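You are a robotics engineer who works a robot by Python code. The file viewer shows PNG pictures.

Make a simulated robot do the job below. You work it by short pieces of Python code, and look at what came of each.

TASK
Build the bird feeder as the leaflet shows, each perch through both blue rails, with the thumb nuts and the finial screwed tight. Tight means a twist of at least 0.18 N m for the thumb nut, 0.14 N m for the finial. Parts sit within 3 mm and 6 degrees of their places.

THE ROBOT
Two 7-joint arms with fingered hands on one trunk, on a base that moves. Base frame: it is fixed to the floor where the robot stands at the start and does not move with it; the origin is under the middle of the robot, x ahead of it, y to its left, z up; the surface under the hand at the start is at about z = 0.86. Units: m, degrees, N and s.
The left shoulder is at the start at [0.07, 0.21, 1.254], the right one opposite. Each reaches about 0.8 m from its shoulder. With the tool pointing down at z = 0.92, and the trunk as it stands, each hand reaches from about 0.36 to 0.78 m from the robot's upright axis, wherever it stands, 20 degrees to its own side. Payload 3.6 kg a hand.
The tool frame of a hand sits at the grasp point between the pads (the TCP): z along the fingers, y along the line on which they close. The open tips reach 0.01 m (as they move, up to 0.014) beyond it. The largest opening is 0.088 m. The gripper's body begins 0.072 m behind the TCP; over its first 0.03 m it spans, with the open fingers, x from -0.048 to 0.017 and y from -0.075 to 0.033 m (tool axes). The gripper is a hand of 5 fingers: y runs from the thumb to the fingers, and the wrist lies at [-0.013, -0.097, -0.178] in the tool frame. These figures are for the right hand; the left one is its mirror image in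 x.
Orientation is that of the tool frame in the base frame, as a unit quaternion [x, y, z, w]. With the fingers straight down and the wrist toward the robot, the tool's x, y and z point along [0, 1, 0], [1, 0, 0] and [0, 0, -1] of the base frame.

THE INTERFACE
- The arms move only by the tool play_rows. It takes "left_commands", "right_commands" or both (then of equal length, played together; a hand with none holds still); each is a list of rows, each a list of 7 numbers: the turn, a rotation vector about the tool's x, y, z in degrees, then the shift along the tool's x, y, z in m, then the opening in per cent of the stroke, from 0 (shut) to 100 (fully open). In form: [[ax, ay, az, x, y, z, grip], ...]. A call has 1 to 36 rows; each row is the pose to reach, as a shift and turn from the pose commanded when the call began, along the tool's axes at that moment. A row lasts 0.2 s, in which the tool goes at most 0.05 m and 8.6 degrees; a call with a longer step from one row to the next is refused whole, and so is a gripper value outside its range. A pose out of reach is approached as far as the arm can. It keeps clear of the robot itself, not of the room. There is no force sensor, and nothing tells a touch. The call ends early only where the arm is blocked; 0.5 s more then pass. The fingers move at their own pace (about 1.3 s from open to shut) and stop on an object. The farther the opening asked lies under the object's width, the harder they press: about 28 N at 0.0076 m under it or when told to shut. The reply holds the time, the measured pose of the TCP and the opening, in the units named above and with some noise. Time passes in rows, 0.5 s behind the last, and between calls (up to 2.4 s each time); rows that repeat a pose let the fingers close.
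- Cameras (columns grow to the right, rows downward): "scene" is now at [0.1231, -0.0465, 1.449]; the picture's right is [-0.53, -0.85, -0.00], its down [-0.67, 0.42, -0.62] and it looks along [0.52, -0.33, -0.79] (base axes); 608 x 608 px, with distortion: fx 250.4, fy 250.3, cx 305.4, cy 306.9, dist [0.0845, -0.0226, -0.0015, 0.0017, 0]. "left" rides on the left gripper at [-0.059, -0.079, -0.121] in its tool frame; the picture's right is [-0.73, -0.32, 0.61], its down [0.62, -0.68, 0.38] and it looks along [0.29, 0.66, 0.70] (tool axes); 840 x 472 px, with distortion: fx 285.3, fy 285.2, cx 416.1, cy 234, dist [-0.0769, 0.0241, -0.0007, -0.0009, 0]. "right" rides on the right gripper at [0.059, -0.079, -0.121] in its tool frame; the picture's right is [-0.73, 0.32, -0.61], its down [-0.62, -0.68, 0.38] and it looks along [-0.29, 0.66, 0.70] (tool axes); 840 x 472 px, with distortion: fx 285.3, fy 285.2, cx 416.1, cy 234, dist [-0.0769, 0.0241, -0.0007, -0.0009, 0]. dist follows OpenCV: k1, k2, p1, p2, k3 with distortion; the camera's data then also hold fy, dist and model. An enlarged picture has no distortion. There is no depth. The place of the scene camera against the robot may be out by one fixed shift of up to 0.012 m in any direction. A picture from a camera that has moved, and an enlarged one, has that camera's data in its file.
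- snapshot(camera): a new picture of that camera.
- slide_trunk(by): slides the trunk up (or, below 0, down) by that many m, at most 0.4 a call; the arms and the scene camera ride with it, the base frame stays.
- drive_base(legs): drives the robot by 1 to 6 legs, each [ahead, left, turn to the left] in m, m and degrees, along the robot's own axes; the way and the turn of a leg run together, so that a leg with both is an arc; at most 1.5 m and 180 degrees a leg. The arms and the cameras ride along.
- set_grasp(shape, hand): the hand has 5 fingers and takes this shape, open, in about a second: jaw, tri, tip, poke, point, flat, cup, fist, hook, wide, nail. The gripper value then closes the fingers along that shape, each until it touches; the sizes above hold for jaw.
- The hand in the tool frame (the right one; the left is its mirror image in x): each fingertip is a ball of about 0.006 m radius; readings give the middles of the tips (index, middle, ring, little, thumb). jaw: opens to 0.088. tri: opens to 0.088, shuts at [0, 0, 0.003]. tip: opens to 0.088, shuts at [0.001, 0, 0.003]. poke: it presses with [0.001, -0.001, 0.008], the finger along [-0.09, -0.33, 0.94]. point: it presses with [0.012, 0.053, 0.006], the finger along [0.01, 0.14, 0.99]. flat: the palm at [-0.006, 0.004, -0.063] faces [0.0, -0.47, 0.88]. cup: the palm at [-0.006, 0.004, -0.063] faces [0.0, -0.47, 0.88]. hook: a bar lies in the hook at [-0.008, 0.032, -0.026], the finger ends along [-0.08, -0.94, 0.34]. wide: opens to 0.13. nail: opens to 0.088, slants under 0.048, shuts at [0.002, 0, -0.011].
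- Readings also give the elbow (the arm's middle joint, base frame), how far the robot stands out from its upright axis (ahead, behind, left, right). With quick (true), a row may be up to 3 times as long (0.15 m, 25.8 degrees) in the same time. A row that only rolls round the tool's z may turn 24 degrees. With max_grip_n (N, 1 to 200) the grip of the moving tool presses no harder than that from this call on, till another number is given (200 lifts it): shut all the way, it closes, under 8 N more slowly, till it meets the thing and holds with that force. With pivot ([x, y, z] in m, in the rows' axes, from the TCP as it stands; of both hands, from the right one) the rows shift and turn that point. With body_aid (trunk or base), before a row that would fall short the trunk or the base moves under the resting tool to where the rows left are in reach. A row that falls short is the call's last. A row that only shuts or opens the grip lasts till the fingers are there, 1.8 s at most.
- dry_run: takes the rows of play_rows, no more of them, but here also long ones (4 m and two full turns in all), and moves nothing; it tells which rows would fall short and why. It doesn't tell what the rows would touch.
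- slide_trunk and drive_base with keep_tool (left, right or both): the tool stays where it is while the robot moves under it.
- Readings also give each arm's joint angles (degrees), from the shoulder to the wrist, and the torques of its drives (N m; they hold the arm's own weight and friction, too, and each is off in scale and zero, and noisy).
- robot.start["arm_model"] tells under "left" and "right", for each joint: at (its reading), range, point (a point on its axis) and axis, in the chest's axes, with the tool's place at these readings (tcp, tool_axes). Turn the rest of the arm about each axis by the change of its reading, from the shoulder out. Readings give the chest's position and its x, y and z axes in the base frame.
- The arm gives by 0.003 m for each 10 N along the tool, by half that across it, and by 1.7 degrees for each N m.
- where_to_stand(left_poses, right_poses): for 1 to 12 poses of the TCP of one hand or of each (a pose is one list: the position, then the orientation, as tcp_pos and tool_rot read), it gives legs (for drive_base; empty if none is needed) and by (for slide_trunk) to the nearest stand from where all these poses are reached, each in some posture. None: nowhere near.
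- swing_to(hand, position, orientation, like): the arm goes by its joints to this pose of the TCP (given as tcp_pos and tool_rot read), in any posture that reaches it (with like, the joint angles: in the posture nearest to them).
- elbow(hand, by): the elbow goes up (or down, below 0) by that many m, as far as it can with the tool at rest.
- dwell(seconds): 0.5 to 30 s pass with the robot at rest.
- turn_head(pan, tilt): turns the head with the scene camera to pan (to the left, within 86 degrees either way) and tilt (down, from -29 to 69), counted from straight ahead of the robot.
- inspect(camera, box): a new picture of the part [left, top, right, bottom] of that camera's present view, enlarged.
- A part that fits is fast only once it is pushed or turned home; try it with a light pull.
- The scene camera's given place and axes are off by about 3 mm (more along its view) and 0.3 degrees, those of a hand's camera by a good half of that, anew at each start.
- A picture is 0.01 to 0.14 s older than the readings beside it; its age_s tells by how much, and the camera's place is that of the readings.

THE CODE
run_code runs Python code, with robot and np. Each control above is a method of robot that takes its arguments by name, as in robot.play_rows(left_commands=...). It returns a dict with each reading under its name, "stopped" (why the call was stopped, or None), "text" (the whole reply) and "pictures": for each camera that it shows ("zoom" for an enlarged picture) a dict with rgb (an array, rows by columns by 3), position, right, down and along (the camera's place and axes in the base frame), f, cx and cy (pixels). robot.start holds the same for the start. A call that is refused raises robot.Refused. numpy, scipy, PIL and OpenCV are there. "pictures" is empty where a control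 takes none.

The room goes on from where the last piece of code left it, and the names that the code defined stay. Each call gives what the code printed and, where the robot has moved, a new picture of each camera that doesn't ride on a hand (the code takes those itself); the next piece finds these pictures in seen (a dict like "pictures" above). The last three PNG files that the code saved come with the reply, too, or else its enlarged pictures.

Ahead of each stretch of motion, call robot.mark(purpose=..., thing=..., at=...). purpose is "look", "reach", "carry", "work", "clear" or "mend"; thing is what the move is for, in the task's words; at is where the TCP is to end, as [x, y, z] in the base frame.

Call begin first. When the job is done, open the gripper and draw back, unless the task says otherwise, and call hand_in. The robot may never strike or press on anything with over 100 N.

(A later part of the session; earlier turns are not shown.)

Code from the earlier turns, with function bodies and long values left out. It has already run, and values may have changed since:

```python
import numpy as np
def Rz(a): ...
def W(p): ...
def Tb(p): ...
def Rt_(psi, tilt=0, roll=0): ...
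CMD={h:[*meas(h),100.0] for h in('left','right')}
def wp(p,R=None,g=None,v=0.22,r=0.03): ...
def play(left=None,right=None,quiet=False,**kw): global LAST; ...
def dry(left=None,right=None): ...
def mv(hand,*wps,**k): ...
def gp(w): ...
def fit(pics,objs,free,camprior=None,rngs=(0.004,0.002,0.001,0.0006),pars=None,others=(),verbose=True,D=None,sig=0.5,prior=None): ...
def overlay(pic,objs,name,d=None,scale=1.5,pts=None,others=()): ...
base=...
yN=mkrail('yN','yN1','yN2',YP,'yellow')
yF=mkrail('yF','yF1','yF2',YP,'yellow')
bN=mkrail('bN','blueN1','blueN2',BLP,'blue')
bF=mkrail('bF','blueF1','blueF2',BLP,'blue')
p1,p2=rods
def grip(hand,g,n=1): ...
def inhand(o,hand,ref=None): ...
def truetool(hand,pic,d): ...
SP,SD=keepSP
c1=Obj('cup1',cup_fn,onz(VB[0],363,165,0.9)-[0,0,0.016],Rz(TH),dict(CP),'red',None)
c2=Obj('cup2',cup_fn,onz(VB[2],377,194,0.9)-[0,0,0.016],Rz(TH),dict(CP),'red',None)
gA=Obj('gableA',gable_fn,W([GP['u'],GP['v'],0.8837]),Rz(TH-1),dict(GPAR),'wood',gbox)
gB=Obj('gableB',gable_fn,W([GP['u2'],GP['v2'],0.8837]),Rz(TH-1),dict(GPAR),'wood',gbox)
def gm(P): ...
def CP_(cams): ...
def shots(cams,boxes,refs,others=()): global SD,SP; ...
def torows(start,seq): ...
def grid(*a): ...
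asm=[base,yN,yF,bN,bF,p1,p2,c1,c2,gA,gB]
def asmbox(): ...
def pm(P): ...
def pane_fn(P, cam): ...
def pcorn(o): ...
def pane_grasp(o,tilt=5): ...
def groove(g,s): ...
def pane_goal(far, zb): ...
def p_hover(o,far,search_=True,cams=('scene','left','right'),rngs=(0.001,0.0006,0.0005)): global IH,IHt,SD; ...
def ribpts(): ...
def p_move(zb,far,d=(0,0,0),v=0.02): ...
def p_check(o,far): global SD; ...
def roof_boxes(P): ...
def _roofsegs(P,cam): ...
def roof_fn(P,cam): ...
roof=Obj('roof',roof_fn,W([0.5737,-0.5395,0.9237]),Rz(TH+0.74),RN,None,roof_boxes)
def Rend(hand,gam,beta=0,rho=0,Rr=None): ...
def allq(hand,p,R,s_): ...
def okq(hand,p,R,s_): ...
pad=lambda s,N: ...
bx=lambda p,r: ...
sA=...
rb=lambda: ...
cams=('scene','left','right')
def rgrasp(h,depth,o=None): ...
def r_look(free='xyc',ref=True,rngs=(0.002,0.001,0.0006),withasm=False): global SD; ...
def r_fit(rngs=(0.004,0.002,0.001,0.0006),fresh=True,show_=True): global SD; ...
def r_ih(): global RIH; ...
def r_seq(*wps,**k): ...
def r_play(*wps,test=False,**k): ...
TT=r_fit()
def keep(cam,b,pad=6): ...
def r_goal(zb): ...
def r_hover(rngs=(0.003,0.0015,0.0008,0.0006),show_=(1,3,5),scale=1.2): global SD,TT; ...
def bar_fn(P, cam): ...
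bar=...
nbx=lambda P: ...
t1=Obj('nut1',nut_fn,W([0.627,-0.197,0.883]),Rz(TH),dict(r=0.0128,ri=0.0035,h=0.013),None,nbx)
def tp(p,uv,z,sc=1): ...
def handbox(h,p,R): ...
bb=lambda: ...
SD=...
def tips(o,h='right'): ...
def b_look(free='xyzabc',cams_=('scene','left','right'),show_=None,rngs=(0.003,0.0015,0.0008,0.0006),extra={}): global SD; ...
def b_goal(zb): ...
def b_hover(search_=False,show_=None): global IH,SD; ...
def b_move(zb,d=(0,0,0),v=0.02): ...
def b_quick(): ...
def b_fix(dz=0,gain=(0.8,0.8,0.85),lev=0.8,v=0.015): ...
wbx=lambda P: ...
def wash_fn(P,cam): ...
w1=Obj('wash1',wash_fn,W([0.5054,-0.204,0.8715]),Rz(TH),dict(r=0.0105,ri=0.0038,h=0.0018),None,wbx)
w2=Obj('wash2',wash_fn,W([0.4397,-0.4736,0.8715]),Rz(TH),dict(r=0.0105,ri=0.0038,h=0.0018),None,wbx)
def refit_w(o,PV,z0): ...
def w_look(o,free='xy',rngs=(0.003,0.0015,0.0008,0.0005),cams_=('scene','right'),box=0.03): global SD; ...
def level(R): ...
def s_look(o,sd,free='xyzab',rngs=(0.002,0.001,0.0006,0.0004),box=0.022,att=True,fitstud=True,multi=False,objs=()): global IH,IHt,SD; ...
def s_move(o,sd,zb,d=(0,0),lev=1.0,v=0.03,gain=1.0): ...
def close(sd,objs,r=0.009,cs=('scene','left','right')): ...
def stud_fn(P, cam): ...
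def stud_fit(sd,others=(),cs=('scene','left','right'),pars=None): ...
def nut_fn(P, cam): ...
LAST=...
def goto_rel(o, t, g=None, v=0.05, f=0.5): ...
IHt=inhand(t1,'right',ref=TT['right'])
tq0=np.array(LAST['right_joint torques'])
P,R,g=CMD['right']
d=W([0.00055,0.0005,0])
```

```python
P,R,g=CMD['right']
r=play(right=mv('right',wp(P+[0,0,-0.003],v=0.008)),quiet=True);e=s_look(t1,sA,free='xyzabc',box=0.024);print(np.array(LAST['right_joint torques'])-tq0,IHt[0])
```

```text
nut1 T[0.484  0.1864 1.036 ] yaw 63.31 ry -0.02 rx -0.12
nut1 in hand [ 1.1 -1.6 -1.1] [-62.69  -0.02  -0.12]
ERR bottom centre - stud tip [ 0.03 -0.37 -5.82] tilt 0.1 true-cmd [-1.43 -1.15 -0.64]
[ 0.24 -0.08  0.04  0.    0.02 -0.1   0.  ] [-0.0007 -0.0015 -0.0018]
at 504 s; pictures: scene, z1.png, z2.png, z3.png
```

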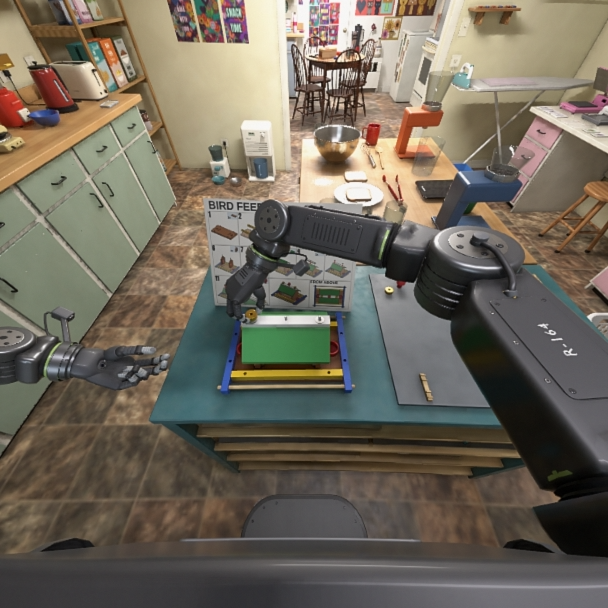

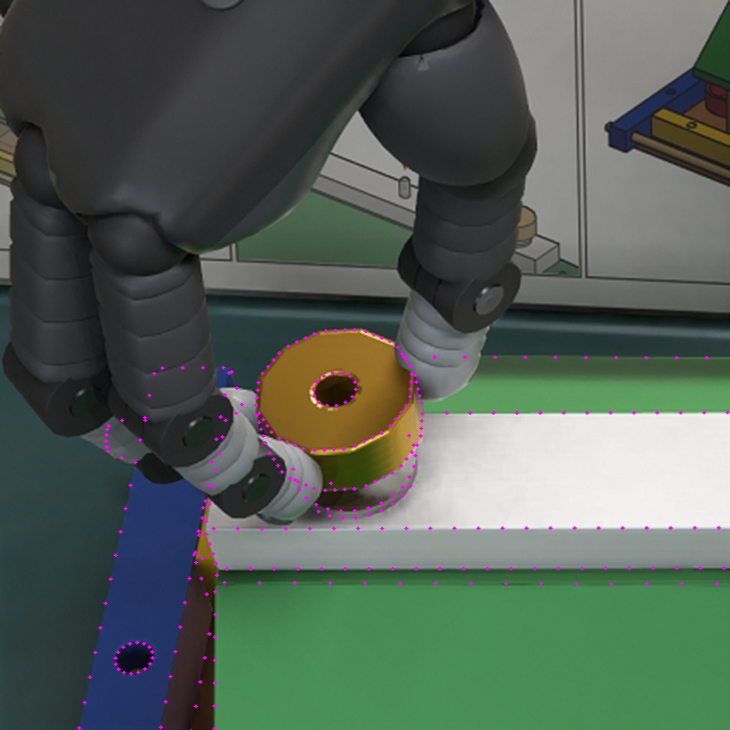

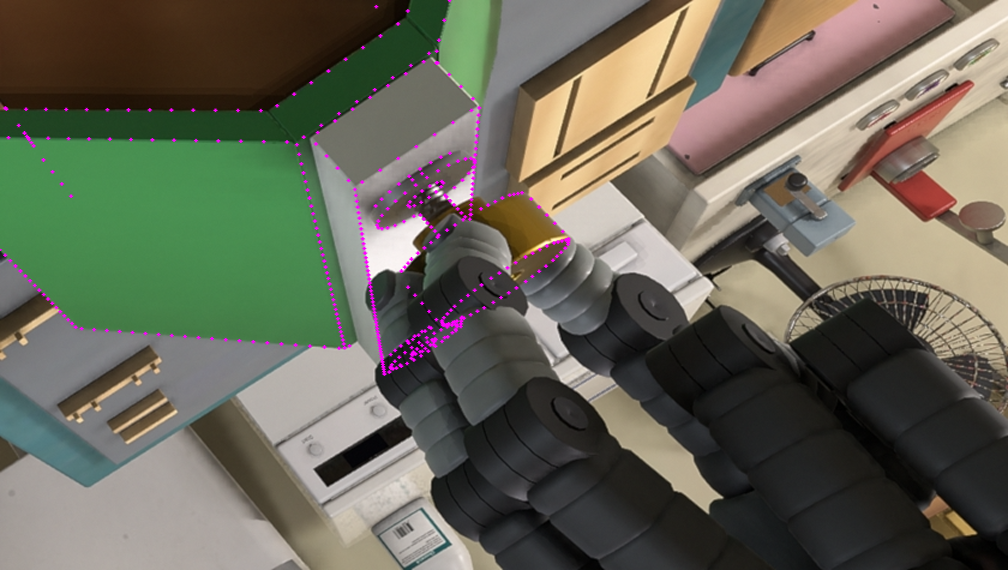

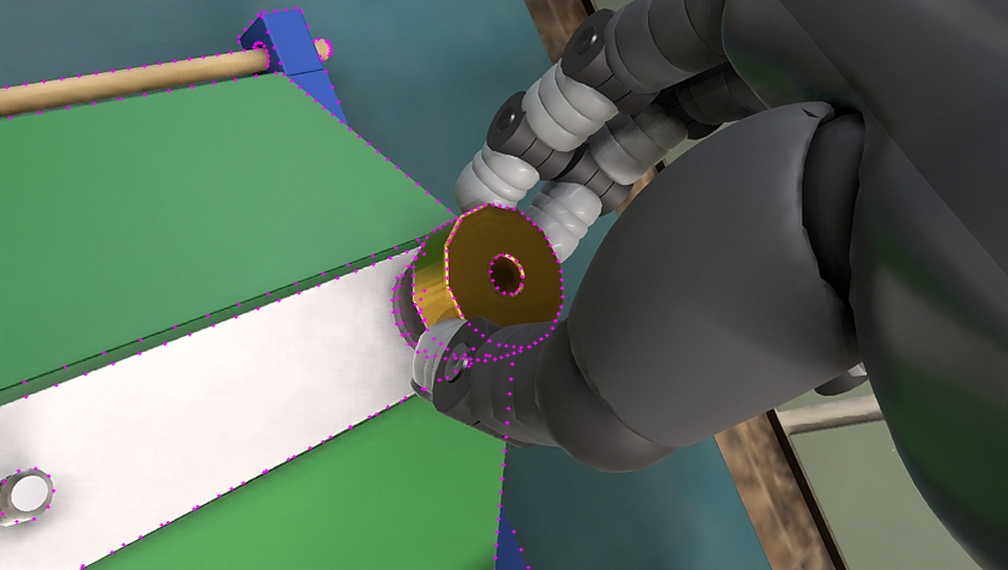

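```python
P,R,g=CMD['right']
r=play(right=mv('right',wp(P+W([0,0.0002,-0.003]),v=0.008)),quiet=True);e=s_look(t1,sA,free='xyzabc',box=0.024);print(np.array(LAST['right_joint torques'])-tq0,IHt[0])
```

```text
nut1 T[0.484  0.1868 1.0338] yaw 63.56 ry -0.49 rx -0.64
nut1 in hand [ 1.  -1.5 -1.9] [-62.44  -0.49  -0.64]
ERR bottom centre - stud tip [ 0.18  0.08 -8.06] tilt 0.8 true-cmd [-1.2  -0.43 -0.43]
[-0.14  0.42  0.03 -0.06 -0.11  0.03  0.06] [-0.0002 -0.0018 -0.0023]
at 505 s; pictures: scene, z1.png, z2.png, z3.png
```

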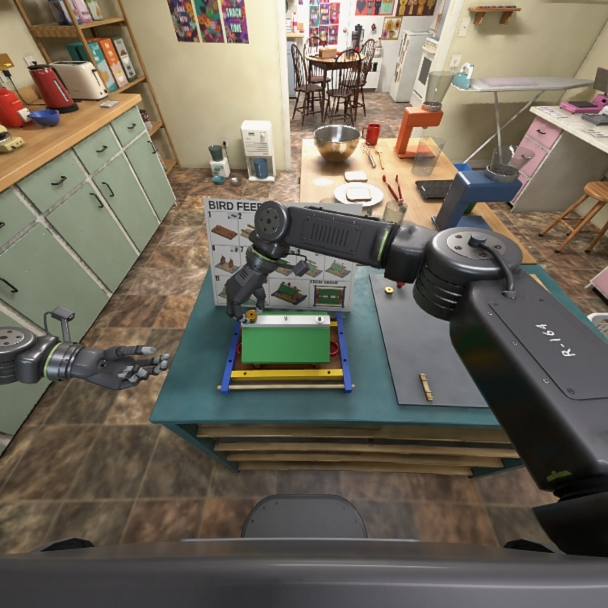

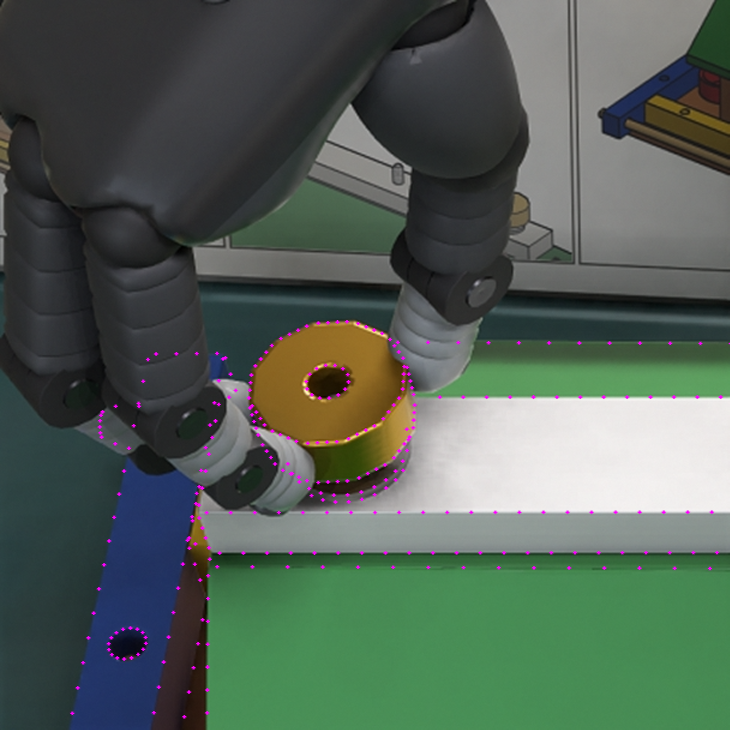

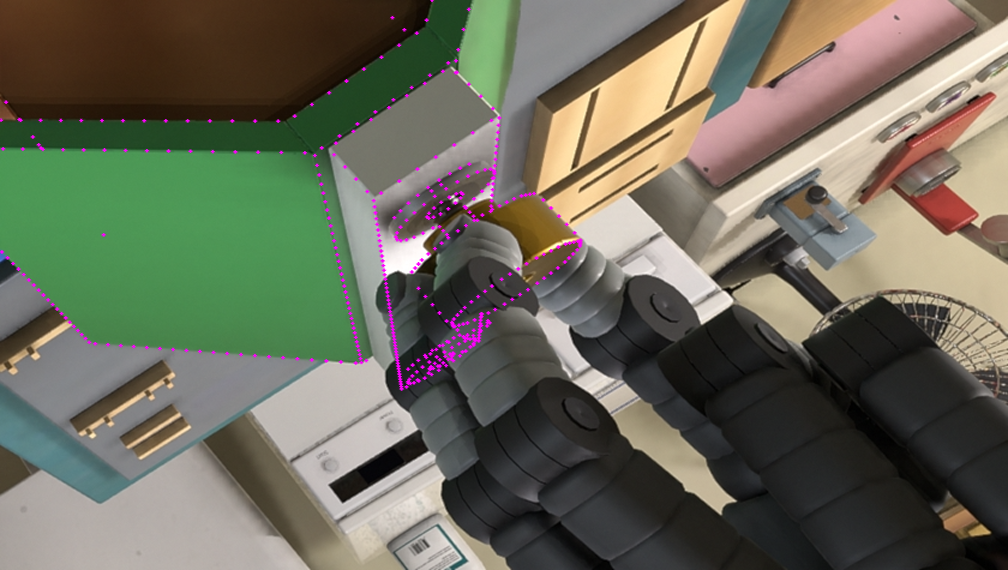

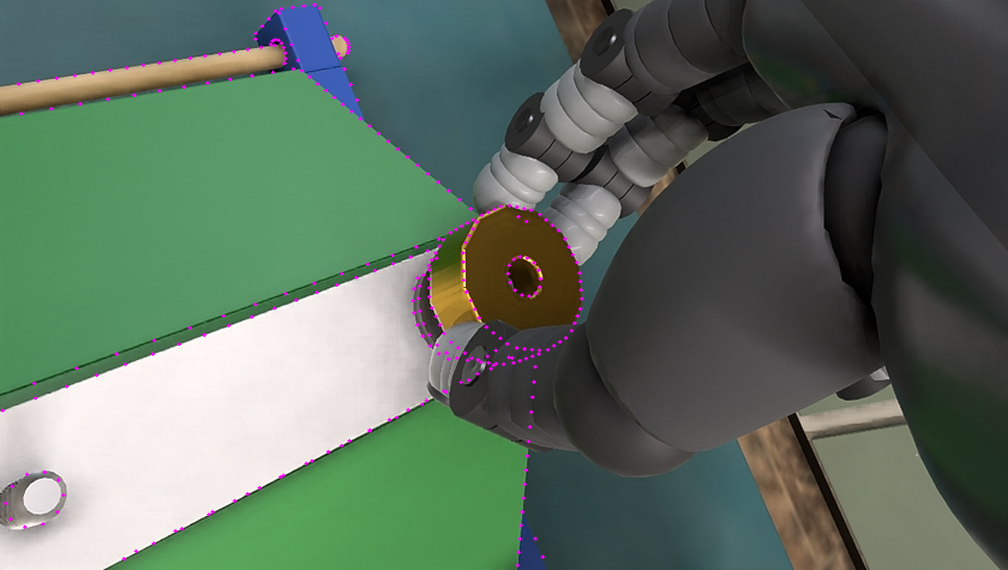

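```python
def rollseq(dpsi,dz,n,piv,comp=(0,0),g=None,start=None,ease=True):
    P,R,g0=start or CMD['right'];c=P+R@np.array([piv[0],piv[1],0]);out=[]
    w=np.ones(n)
    if ease and n>3: w[0]=w[-1]=0.55
    t=np.cumsum(w)/w.sum()
    for a in t:
        Ri=Rz(dpsi*a)@R;out.append((c+W([comp[0],comp[1],0])*a+[0,0,dz*min(1,a*1.0)]-Ri@np.array([piv[0],piv[1],0]),Ri,g0 if g is None else g))
    return out
def psi_(R=None):
    R=CMD['right'][1] if R is None else R;y=Tb(R[:,1]);return np.degrees(np.arctan2(y[1],y[0]))
robot.mark(purpose="work",thing="thumb nut",at=[float(x) for x in CMD['right'][0]+[0,0,-0.004]])
s=rollseq(-140,-0.0015,10,(-0.0003,-0.0017),comp=(0,-0.001));r=dry(right=s)
if 'every row is in reach' in r['text']:
    r=play(right=s);print(psi_(),LAST['right_fingertips'],LAST["right joints allow a turn about the tool's z of"])
    t1.R=Rz(-140)@t1.R;e=s_look(t1,sA,free='xyzabc',box=0.024,att=False);IH=inhand(t1,'right');IHt=inhand(t1,'right',ref=TT['right'])
```

```text
every row is in reach
right fingertips at the last pose, as now bent (base frame): [[0.537, 0.017, 1.027], [0.529, 0.004, 1.027], [0.506, 0.003, 1.084], [0.5, -0.005, 1.088], [0.507, 0.028, 1.027]]
t 507.4 stopped: None
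  right T [0.485  0.1847 1.0308] err mm [-1.9 -1.5  0.4] deg [ 0.08 -0.08  0.05] open 0.0183 q [103.3, -5.9, -111.6, 93.2, 67.3, -81.4, 117.6] tq [17.12, 2.54, 3.15, -1.81, -0.23, -0.31, 0.03]
-13.999999999999957 [[0.0081, 0.013, 0.0032], [-0.0068, 0.0153, 0.0027], [-0.0209, -0.0033, -0.054], [-0.0308, -0.0048, -0.0581], [-0.0007, -0.0178, 0.0034]] [30.0, -80.0]
nut1 T[0.4841 0.1853 1.0332] yaw -72.83 ry 0.72 rx 0.38
ERR bottom centre - stud tip [ 0.17 -1.3  -8.63] tilt 0.8 true-cmd [-0.21 -0.7  -0.63]
nut1 in hand [-1.6 -2.4 -2.8] [-58.83   0.72   0.38]
nut1 in hand [-0.9 -2.4 -3.5] [-58.89   1.08   0.49]
at 507 s; pictures: scene, z1.png, z2.png, z3.png
```

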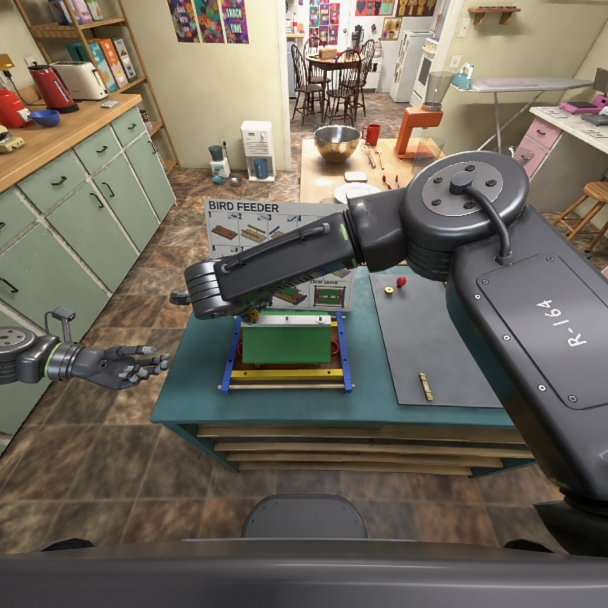

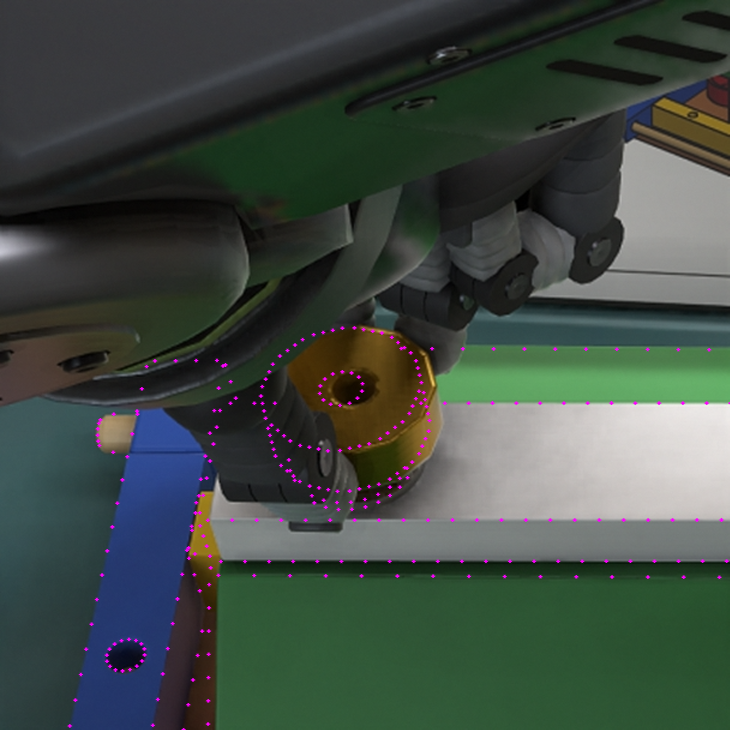

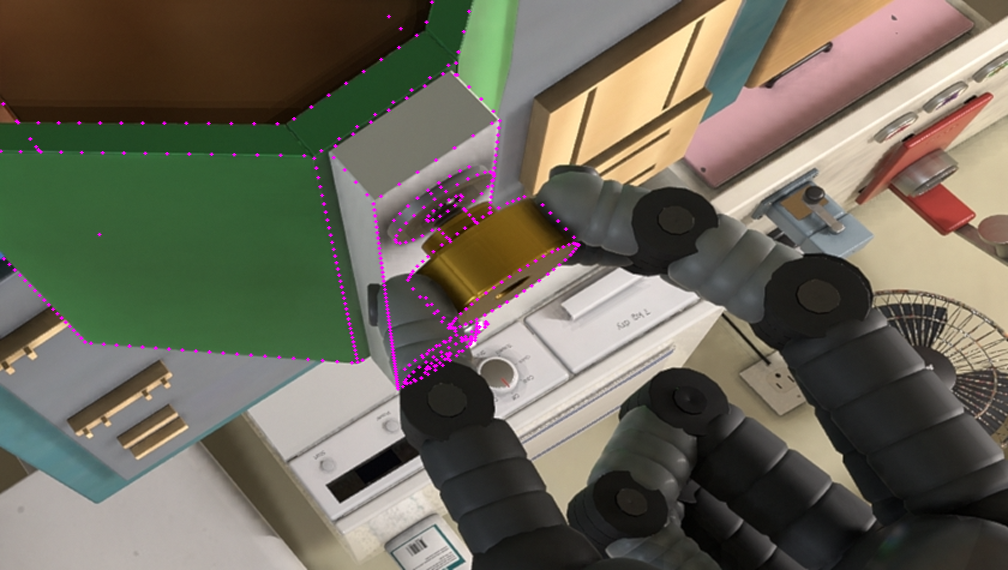

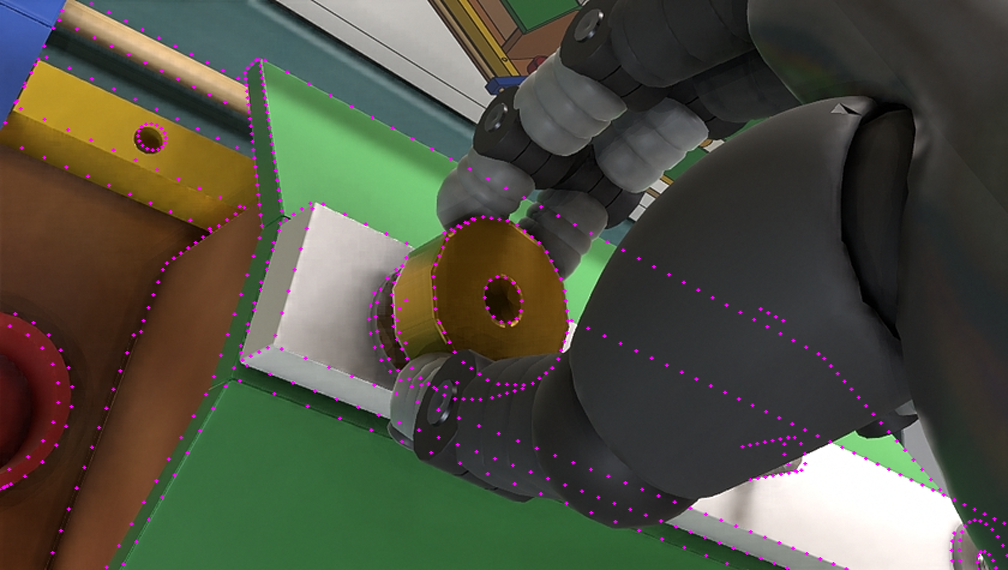

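```python
r=play(right=grip('right',gp(0.036),1),quiet=True);print(LAST['right_opening'])
low=[base,yN,yF,bN,bF,p1,p2,c1,c2] if False else asm[:9]
print([o.name for o in asm])
def n_look(o,sd,free='xyzabc',names=True,top=True,rngs=(0.002,0.0012,0.0007,0.0005),box=0.022):
    global SD
    b=bx(o.p-[0,0,0.005],box);others=[q for q in asm if q not in low]
    shots(cams,{c:[b,asmbox()] for c in cams},low,others=others+[o])
    ob=[o]+[q for q in asm if q is not o and q not in(w1,w2)]
    fr={o:free,roof:'xyzabc',bar:'xyzabc',gA:'xyab',gB:'xyab'} if top else {o:free}
    pr={q:[.001,.001,.0004,0.6,0.6,0.6] for q in(roof,bar)};pr.update({q:[.0004,.0004,.0004,1,1,1] for q in(gA,gB)})
    SD=fit(SP,ob,fr,CP_(cams),D=SD,rngs=rngs,verbose=False,prior=pr if top else None)
    if names:
        for j,i in enumerate((0,2,4)): overlay(SP[i][0],ob,f'z{j+1}.png',SD[SP[i][1]],scale=1.2)
    tt=truetool('right',SP[4][0],SD['right']);TT['right']=tt
    print(o,'| in true tool',(tt[1].T@(o.p-tt[0])*1000).round(1),'true-cmd',(Tb(tt[0]-CMD['right'][0])*1000).round(1),'psi',round(psi_(),1))
    if top: print('  ',bar,'|',roof,'|',gA,'|',gB)
n_look(t1,sA)
```

```text
0.0351
['base', 'yN', 'yF', 'bN', 'bF', 'p1', 'p2', 'cup1', 'cup2', 'gableA', 'gableB', 'roof', 'bar', 'wash1', 'wash2']
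nut1 T[0.4838 0.1848 1.0335] yaw -70.94 ry 0.14 rx 0.92 | in true tool [-0.2 -3.  -2.9] true-cmd [-0.1 -1.9  0.2] psi -14.0
   bar T[0.4844 0.1115 1.0133] yaw -0.22 ry 0.17 rx 0.20 | roof T[0.4832 0.1119 1.0017] yaw -0.65 ry -0.17 rx -0.03 | gableA T[0.4839 0.1877 0.8785] yaw -0.68 ry -0.14 rx 0.56 | gableB T[0.4833 0.0374 0.8787] yaw 179.99 ry 0.10 rx 0.08
at 509 s; pictures: scene, z1.png, z2.png, z3.png
```

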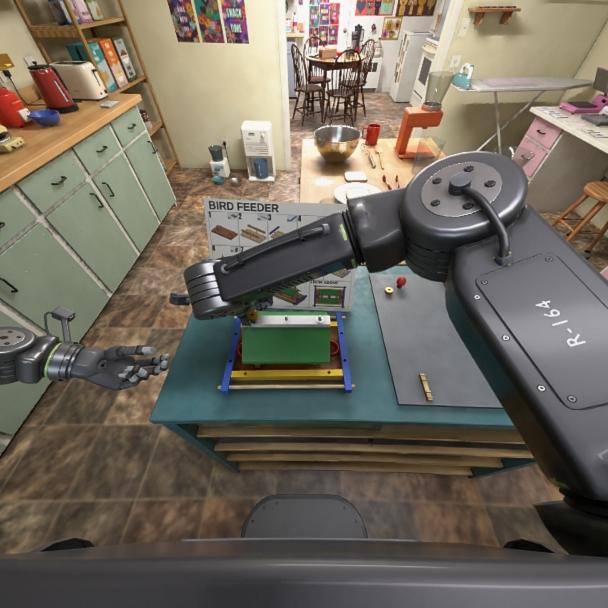

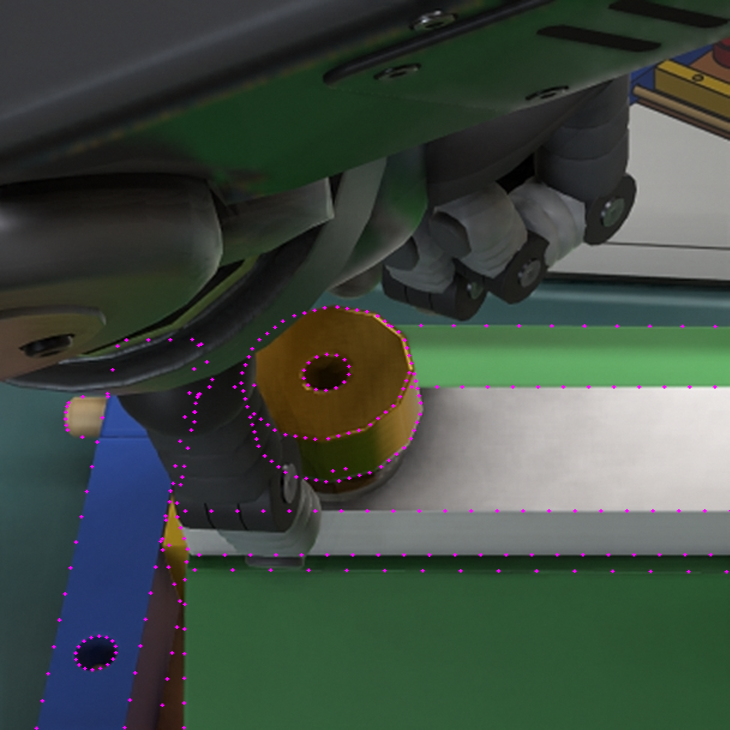

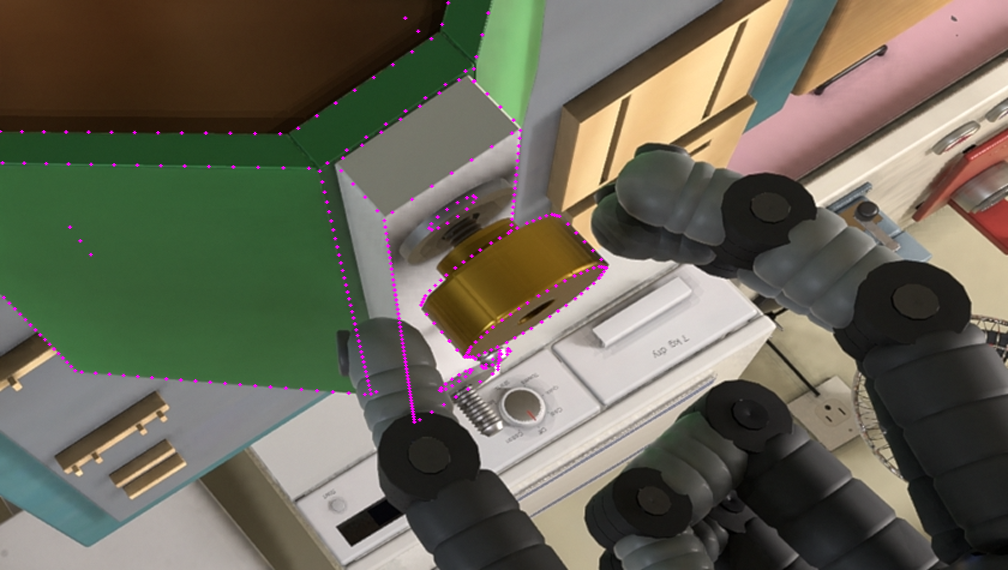

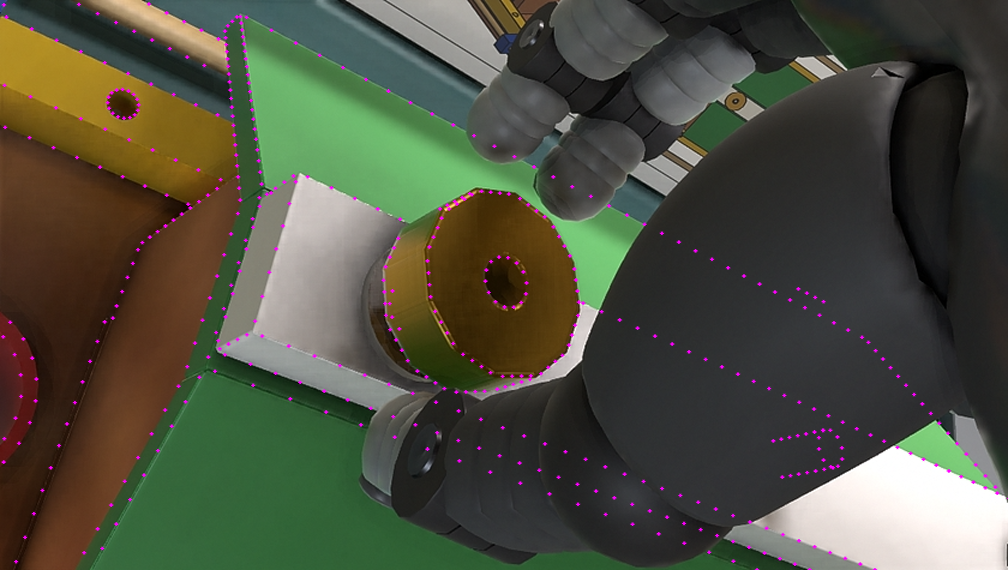

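```python
OFF={'hi':np.array([-0.0012,-0.0005,-0.0003]),'lo':np.array([-0.0001,-0.0019,0.0002])};PIV=np.array([-0.0003,-0.0017,-0.0022]);PSI=[130,-5]
def tpose(c,ps,g):
    a=(ps-PSI[1])/(PSI[0]-PSI[1]);R=Rt_(ps);return (np.array(c)-R@PIV-W(OFF['lo']*(1-a)+OFF['hi']*a),R,g)
def sweep(c0,c1,p0,p1,n,g):
    w=np.ones(n);w[0]=w[-1]=0.6;t=np.cumsum(w)/w.sum();P,R,_=CMD['right'];out=[]
    return [tpose(np.array(c0)*(1-a)+np.array(c1)*a,p0+(p1-p0)*a,g) for a in t]
def back(c,n=7):
    P,R,g=CMD['right'];p0=psi_();s=sweep(c,c,p0,PSI[0],n,g);d=P-tpose(c,p0,g)[0]
    return [(p+d*max(0,1-(i+1)/3),R_,g_) for i,(p,R_,g_) in enumerate(s)]
cA=W([0.4839,0.1865,1.0335])
s=back(cA);r=dry(right=s)
if 'every row is in reach' in r['text']: r=play(right=s);n_look(t1,sA)
```

```text
every row is in reach
right fingertips at the last pose, as now bent (base frame): [[0.502, 0.041, 1.028], [0.516, 0.046, 1.028], [0.54, 0.024, 1.078], [0.549, 0.027, 1.084], [0.527, -0.002, 1.028]]
t 512.0 stopped: None
  right T [0.484  0.1871 1.0303] err mm [ 0.2 -1.  -1.3] deg [0.1  0.06 0.12] open 0.0351 q [86.6, 2.0, -93.9, 62.6, 124.9, -73.7, -76.7] tq [21.05, -1.01, 4.06, -0.12, 0.27, 0.0, -0.05]
nut1 T[0.4841 0.1849 1.0332] yaw -72.25 ry -0.07 rx 2.17 | in true tool [-0.2 -2.  -2.3] true-cmd [-1.1 -1.8 -0.7] psi 130.0
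   bar T[0.4844 0.1111 1.0135] yaw -0.24 ry -0.18 rx 0.03 | roof T[0.4831 0.112  1.0018] yaw -0.57 ry -0.26 rx -0.11 | gableA T[0.4839 0.1876 0.8785] yaw -0.68 ry -0.19 rx 0.70 | gableB T[0.4832 0.0375 0.8787] yaw 179.99 ry 0.30 rx 0.12
at 512 s; pictures: scene, z1.png, z2.png, z3.png
```

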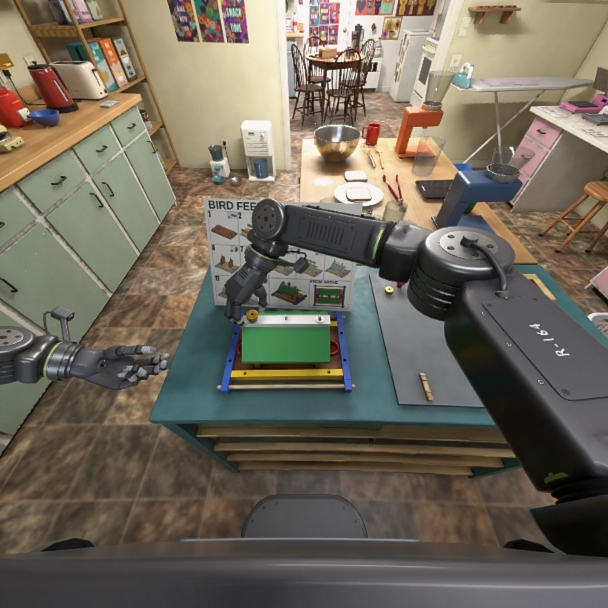

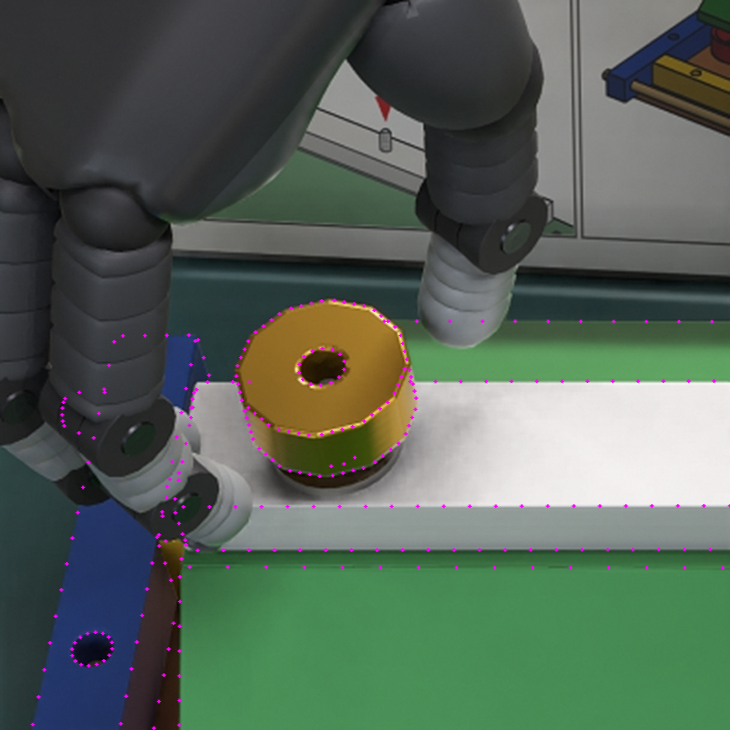

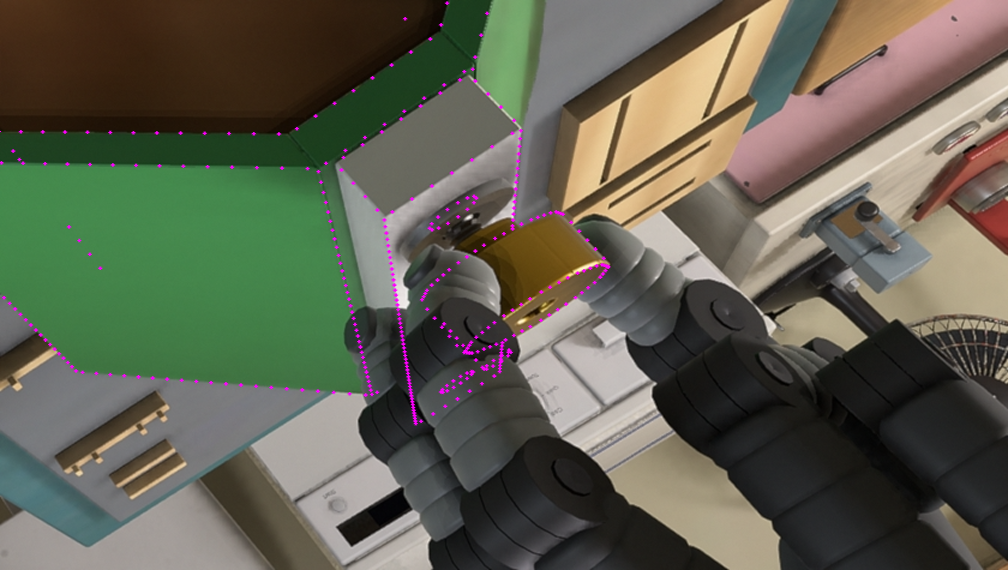

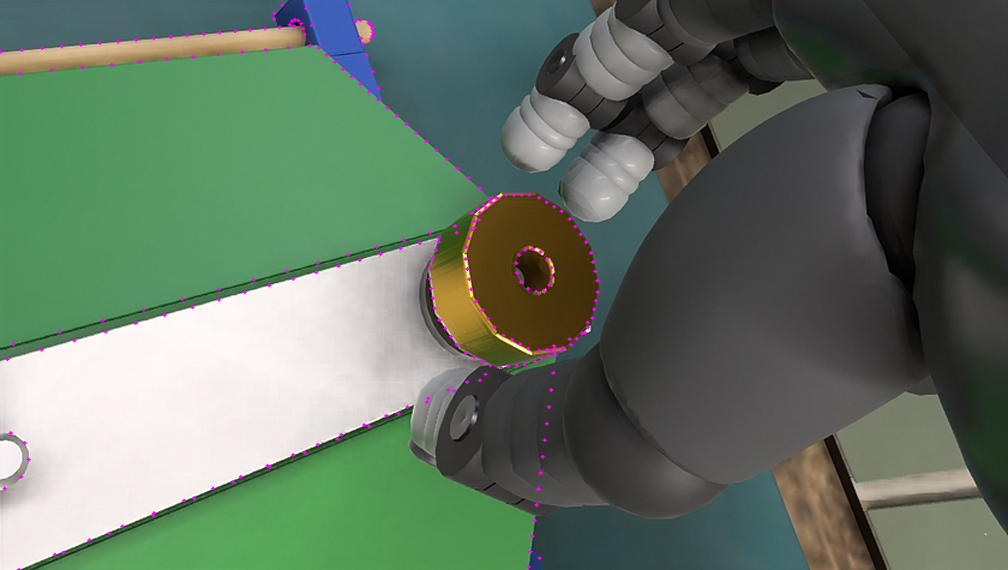

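```python
def stroke(c1,n=7,force=5,p1=None,opn=0.035,pause=0):
    P,R,g=CMD['right'];p0=psi_();p1=PSI[1] if p1 is None else p1
    s=sweep(c1,c1,p0,p1,n,0);d=P-tpose(c1,p0,0)[0];w=np.ones(n);w[0]=w[-1]=0.6;t=np.cumsum(w)/w.sum()
    s=[(P,R,0)]+[(p+d*(1-a),R_,0) for a,(p,R_,g_) in zip(t,s)]
    if opn: s+=[(s[-1][0],s[-1][1],0)]*pause+[(s[-1][0],s[-1][1],gp(opn))]
    return s
s=stroke(W([0.4839,0.1868,1.0327]),pause=1);r=dry(right=s)
if 'every row is in reach' in r['text']: r=play(right=s,max_grip_n=5);t1.R=Rz(-135)@t1.R;n_look(t1,sA)
```

```text
every row is in reach
right fingertips at the last pose, as now bent (base frame): [[0.546, 0.019, 1.027], [0.54, 0.005, 1.027], [0.506, 0.004, 1.077], [0.502, -0.004, 1.082], [0.498, 0.031, 1.027]]
t 516.3 stopped: None
  right T [0.4862 0.1895 1.0298] err mm [ 0.5  0.6 -0.5] deg [-0.07 -0.09  0.09] open 0.0341 q [100.3, -2.7, -108.4, 95.7, 61.6, -80.1, 109.6] tq [18.87, 1.65, 3.96, -1.06, -0.27, -0.11, 0.01]
nut1 T[0.4839 0.1875 1.033 ] yaw 158.61 ry 0.65 rx 0.08 | in true tool [-0.8 -2.8 -3.4] true-cmd [ 1.  -0.8 -0.7] psi -5.0
   bar T[0.4843 0.1127 1.0132] yaw 0.03 ry 0.04 rx 0.11 | roof T[0.483  0.1131 1.0015] yaw -0.37 ry -0.27 rx -0.08 | gableA T[0.4839 0.1878 0.8785] yaw -0.68 ry -0.08 rx 0.22 | gableB T[0.4833 0.0375 0.8787] yaw 179.99 ry 0.06 rx 0.20
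at 516 s; pictures: scene, z1.png, z2.png, z3.png
```

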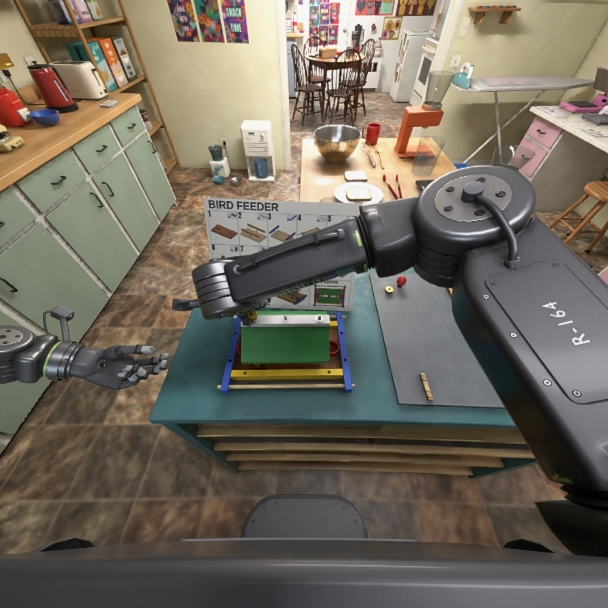

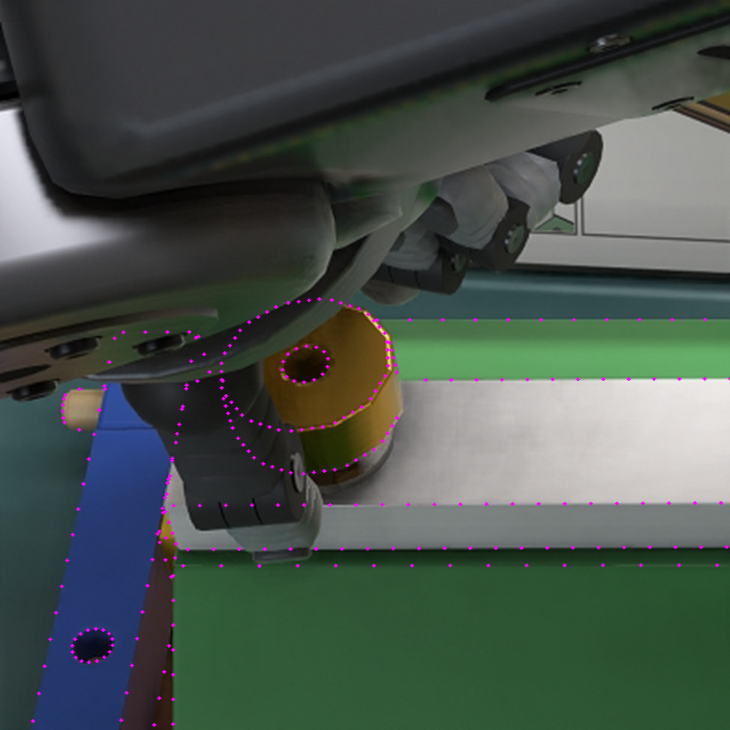

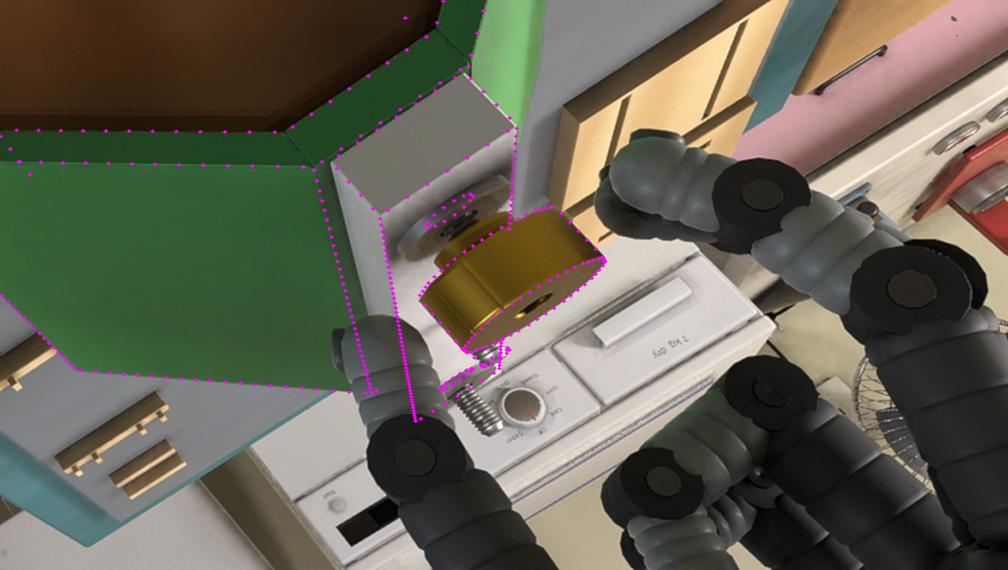

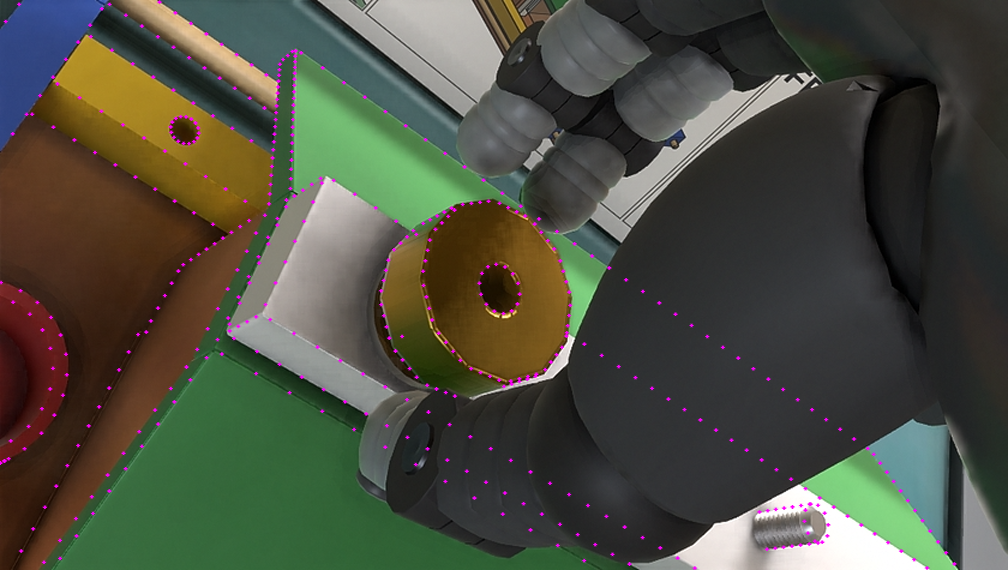

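```python
OFF['hi']=np.array([-0.0011,-0.0016,-0.0005]);OFF['lo']=np.array([0.0006,-0.0011,-0.0003]);PIV=np.array([-0.0004,-0.0020,-0.0022])
def cycle(o,sd,cxy,force=5,dz=0.0005,n=7,look_=True,names=False,p1=None,opn=0.035,pause=1):
    c=W([cxy[0],cxy[1],o.p[2]]);sb=back(c);old=CMD['right'];CMD['right']=list(sb[-1]);s=stroke(c-[0,0,dz],n=n,p1=p1,opn=opn,pause=pause);CMD['right']=old
    r=play(right=sb+s,max_grip_n=force,quiet=True);o.R=Rz(-(PSI[0]-psi_())+6)@o.R;o.p[2]-=dz
    print('t',r['time'],'stopped',r['stopped'],'q',LAST['right_joint angles'],'open',LAST['right_opening'])
    if look_: n_look(o,sd,names=names)
    return r
for i in range(3):
    r=cycle(t1,sA,(0.4839,0.1873),names=(i==2))
    if r['stopped'] or abs(Tb(t1.p)[1]-0.1873)>0.003: break
```

```text
t 522.2 stopped None q [98.8, -2.2, -107.8, 95.7, 60.3, -80.5, 109.1] open 0.035
nut1 T[0.4836 0.1876 1.0326] yaw 30.64 ry -0.11 rx -0.73 | in true tool [-0.6 -3.  -2.7] true-cmd [ 1.4 -0.7 -0.7] psi -5.0
   bar T[0.4843 0.1134 1.0131] yaw 0.17 ry 0.17 rx 0.13 | roof T[0.4831 0.1137 1.0015] yaw -0.24 ry -0.23 rx -0.10 | gableA T[0.4837 0.1878 0.8785] yaw -0.68 ry -0.14 rx 0.20 | gableB T[0.4833 0.0375 0.8787] yaw 179.99 ry -0.04 rx 0.37
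t 527.9 stopped None q [100.1, -2.7, -108.8, 95.8, 61.2, -79.8, 110.0] open 0.0336
nut1 T[0.4835 0.1897 1.0323] yaw -89.95 ry -1.50 rx 0.63 | in true tool [ 1.3 -3.4 -2.5] true-cmd [ 1.4 -0.6 -0.5] psi -5.0
   bar T[0.4841 0.1132 1.0131] yaw 0.33 ry 0.07 rx 0.19 | roof T[0.4829 0.1136 1.0015] yaw -0.08 ry -0.22 rx -0.04 | gableA T[0.4836 0.1881 0.8785] yaw -0.67 ry -0.08 rx -0.45 | gableB T[0.4833 0.0374 0.8787] yaw 179.99 ry 0.01 rx 0.27
t 533.6 stopped None q [99.1, -2.4, -107.8, 95.5, 60.8, -80.6, 108.9] open 0.0353
nut1 T[0.4839 0.1874 1.032 ] yaw 135.07 ry 0.54 rx -0.20 | in true tool [-0.8 -2.4 -2.8] true-cmd [ 1.  -0.6 -0.7] psi -5.0
   bar T[0.4844 0.1135 1.0131] yaw 0.24 ry 0.07 rx 0.14 | roof T[0.4832 0.1138 1.0015] yaw -0.14 ry -0.24 rx -0.09 | gableA T[0.4837 0.1878 0.8785] yaw -0.67 ry 0.05 rx -0.06 | gableB T[0.4834 0.0375 0.8787] yaw 179.99 ry 0.03 rx 0.39
at 534 s; pictures: scene, z1.png, z2.png, z3.png
```

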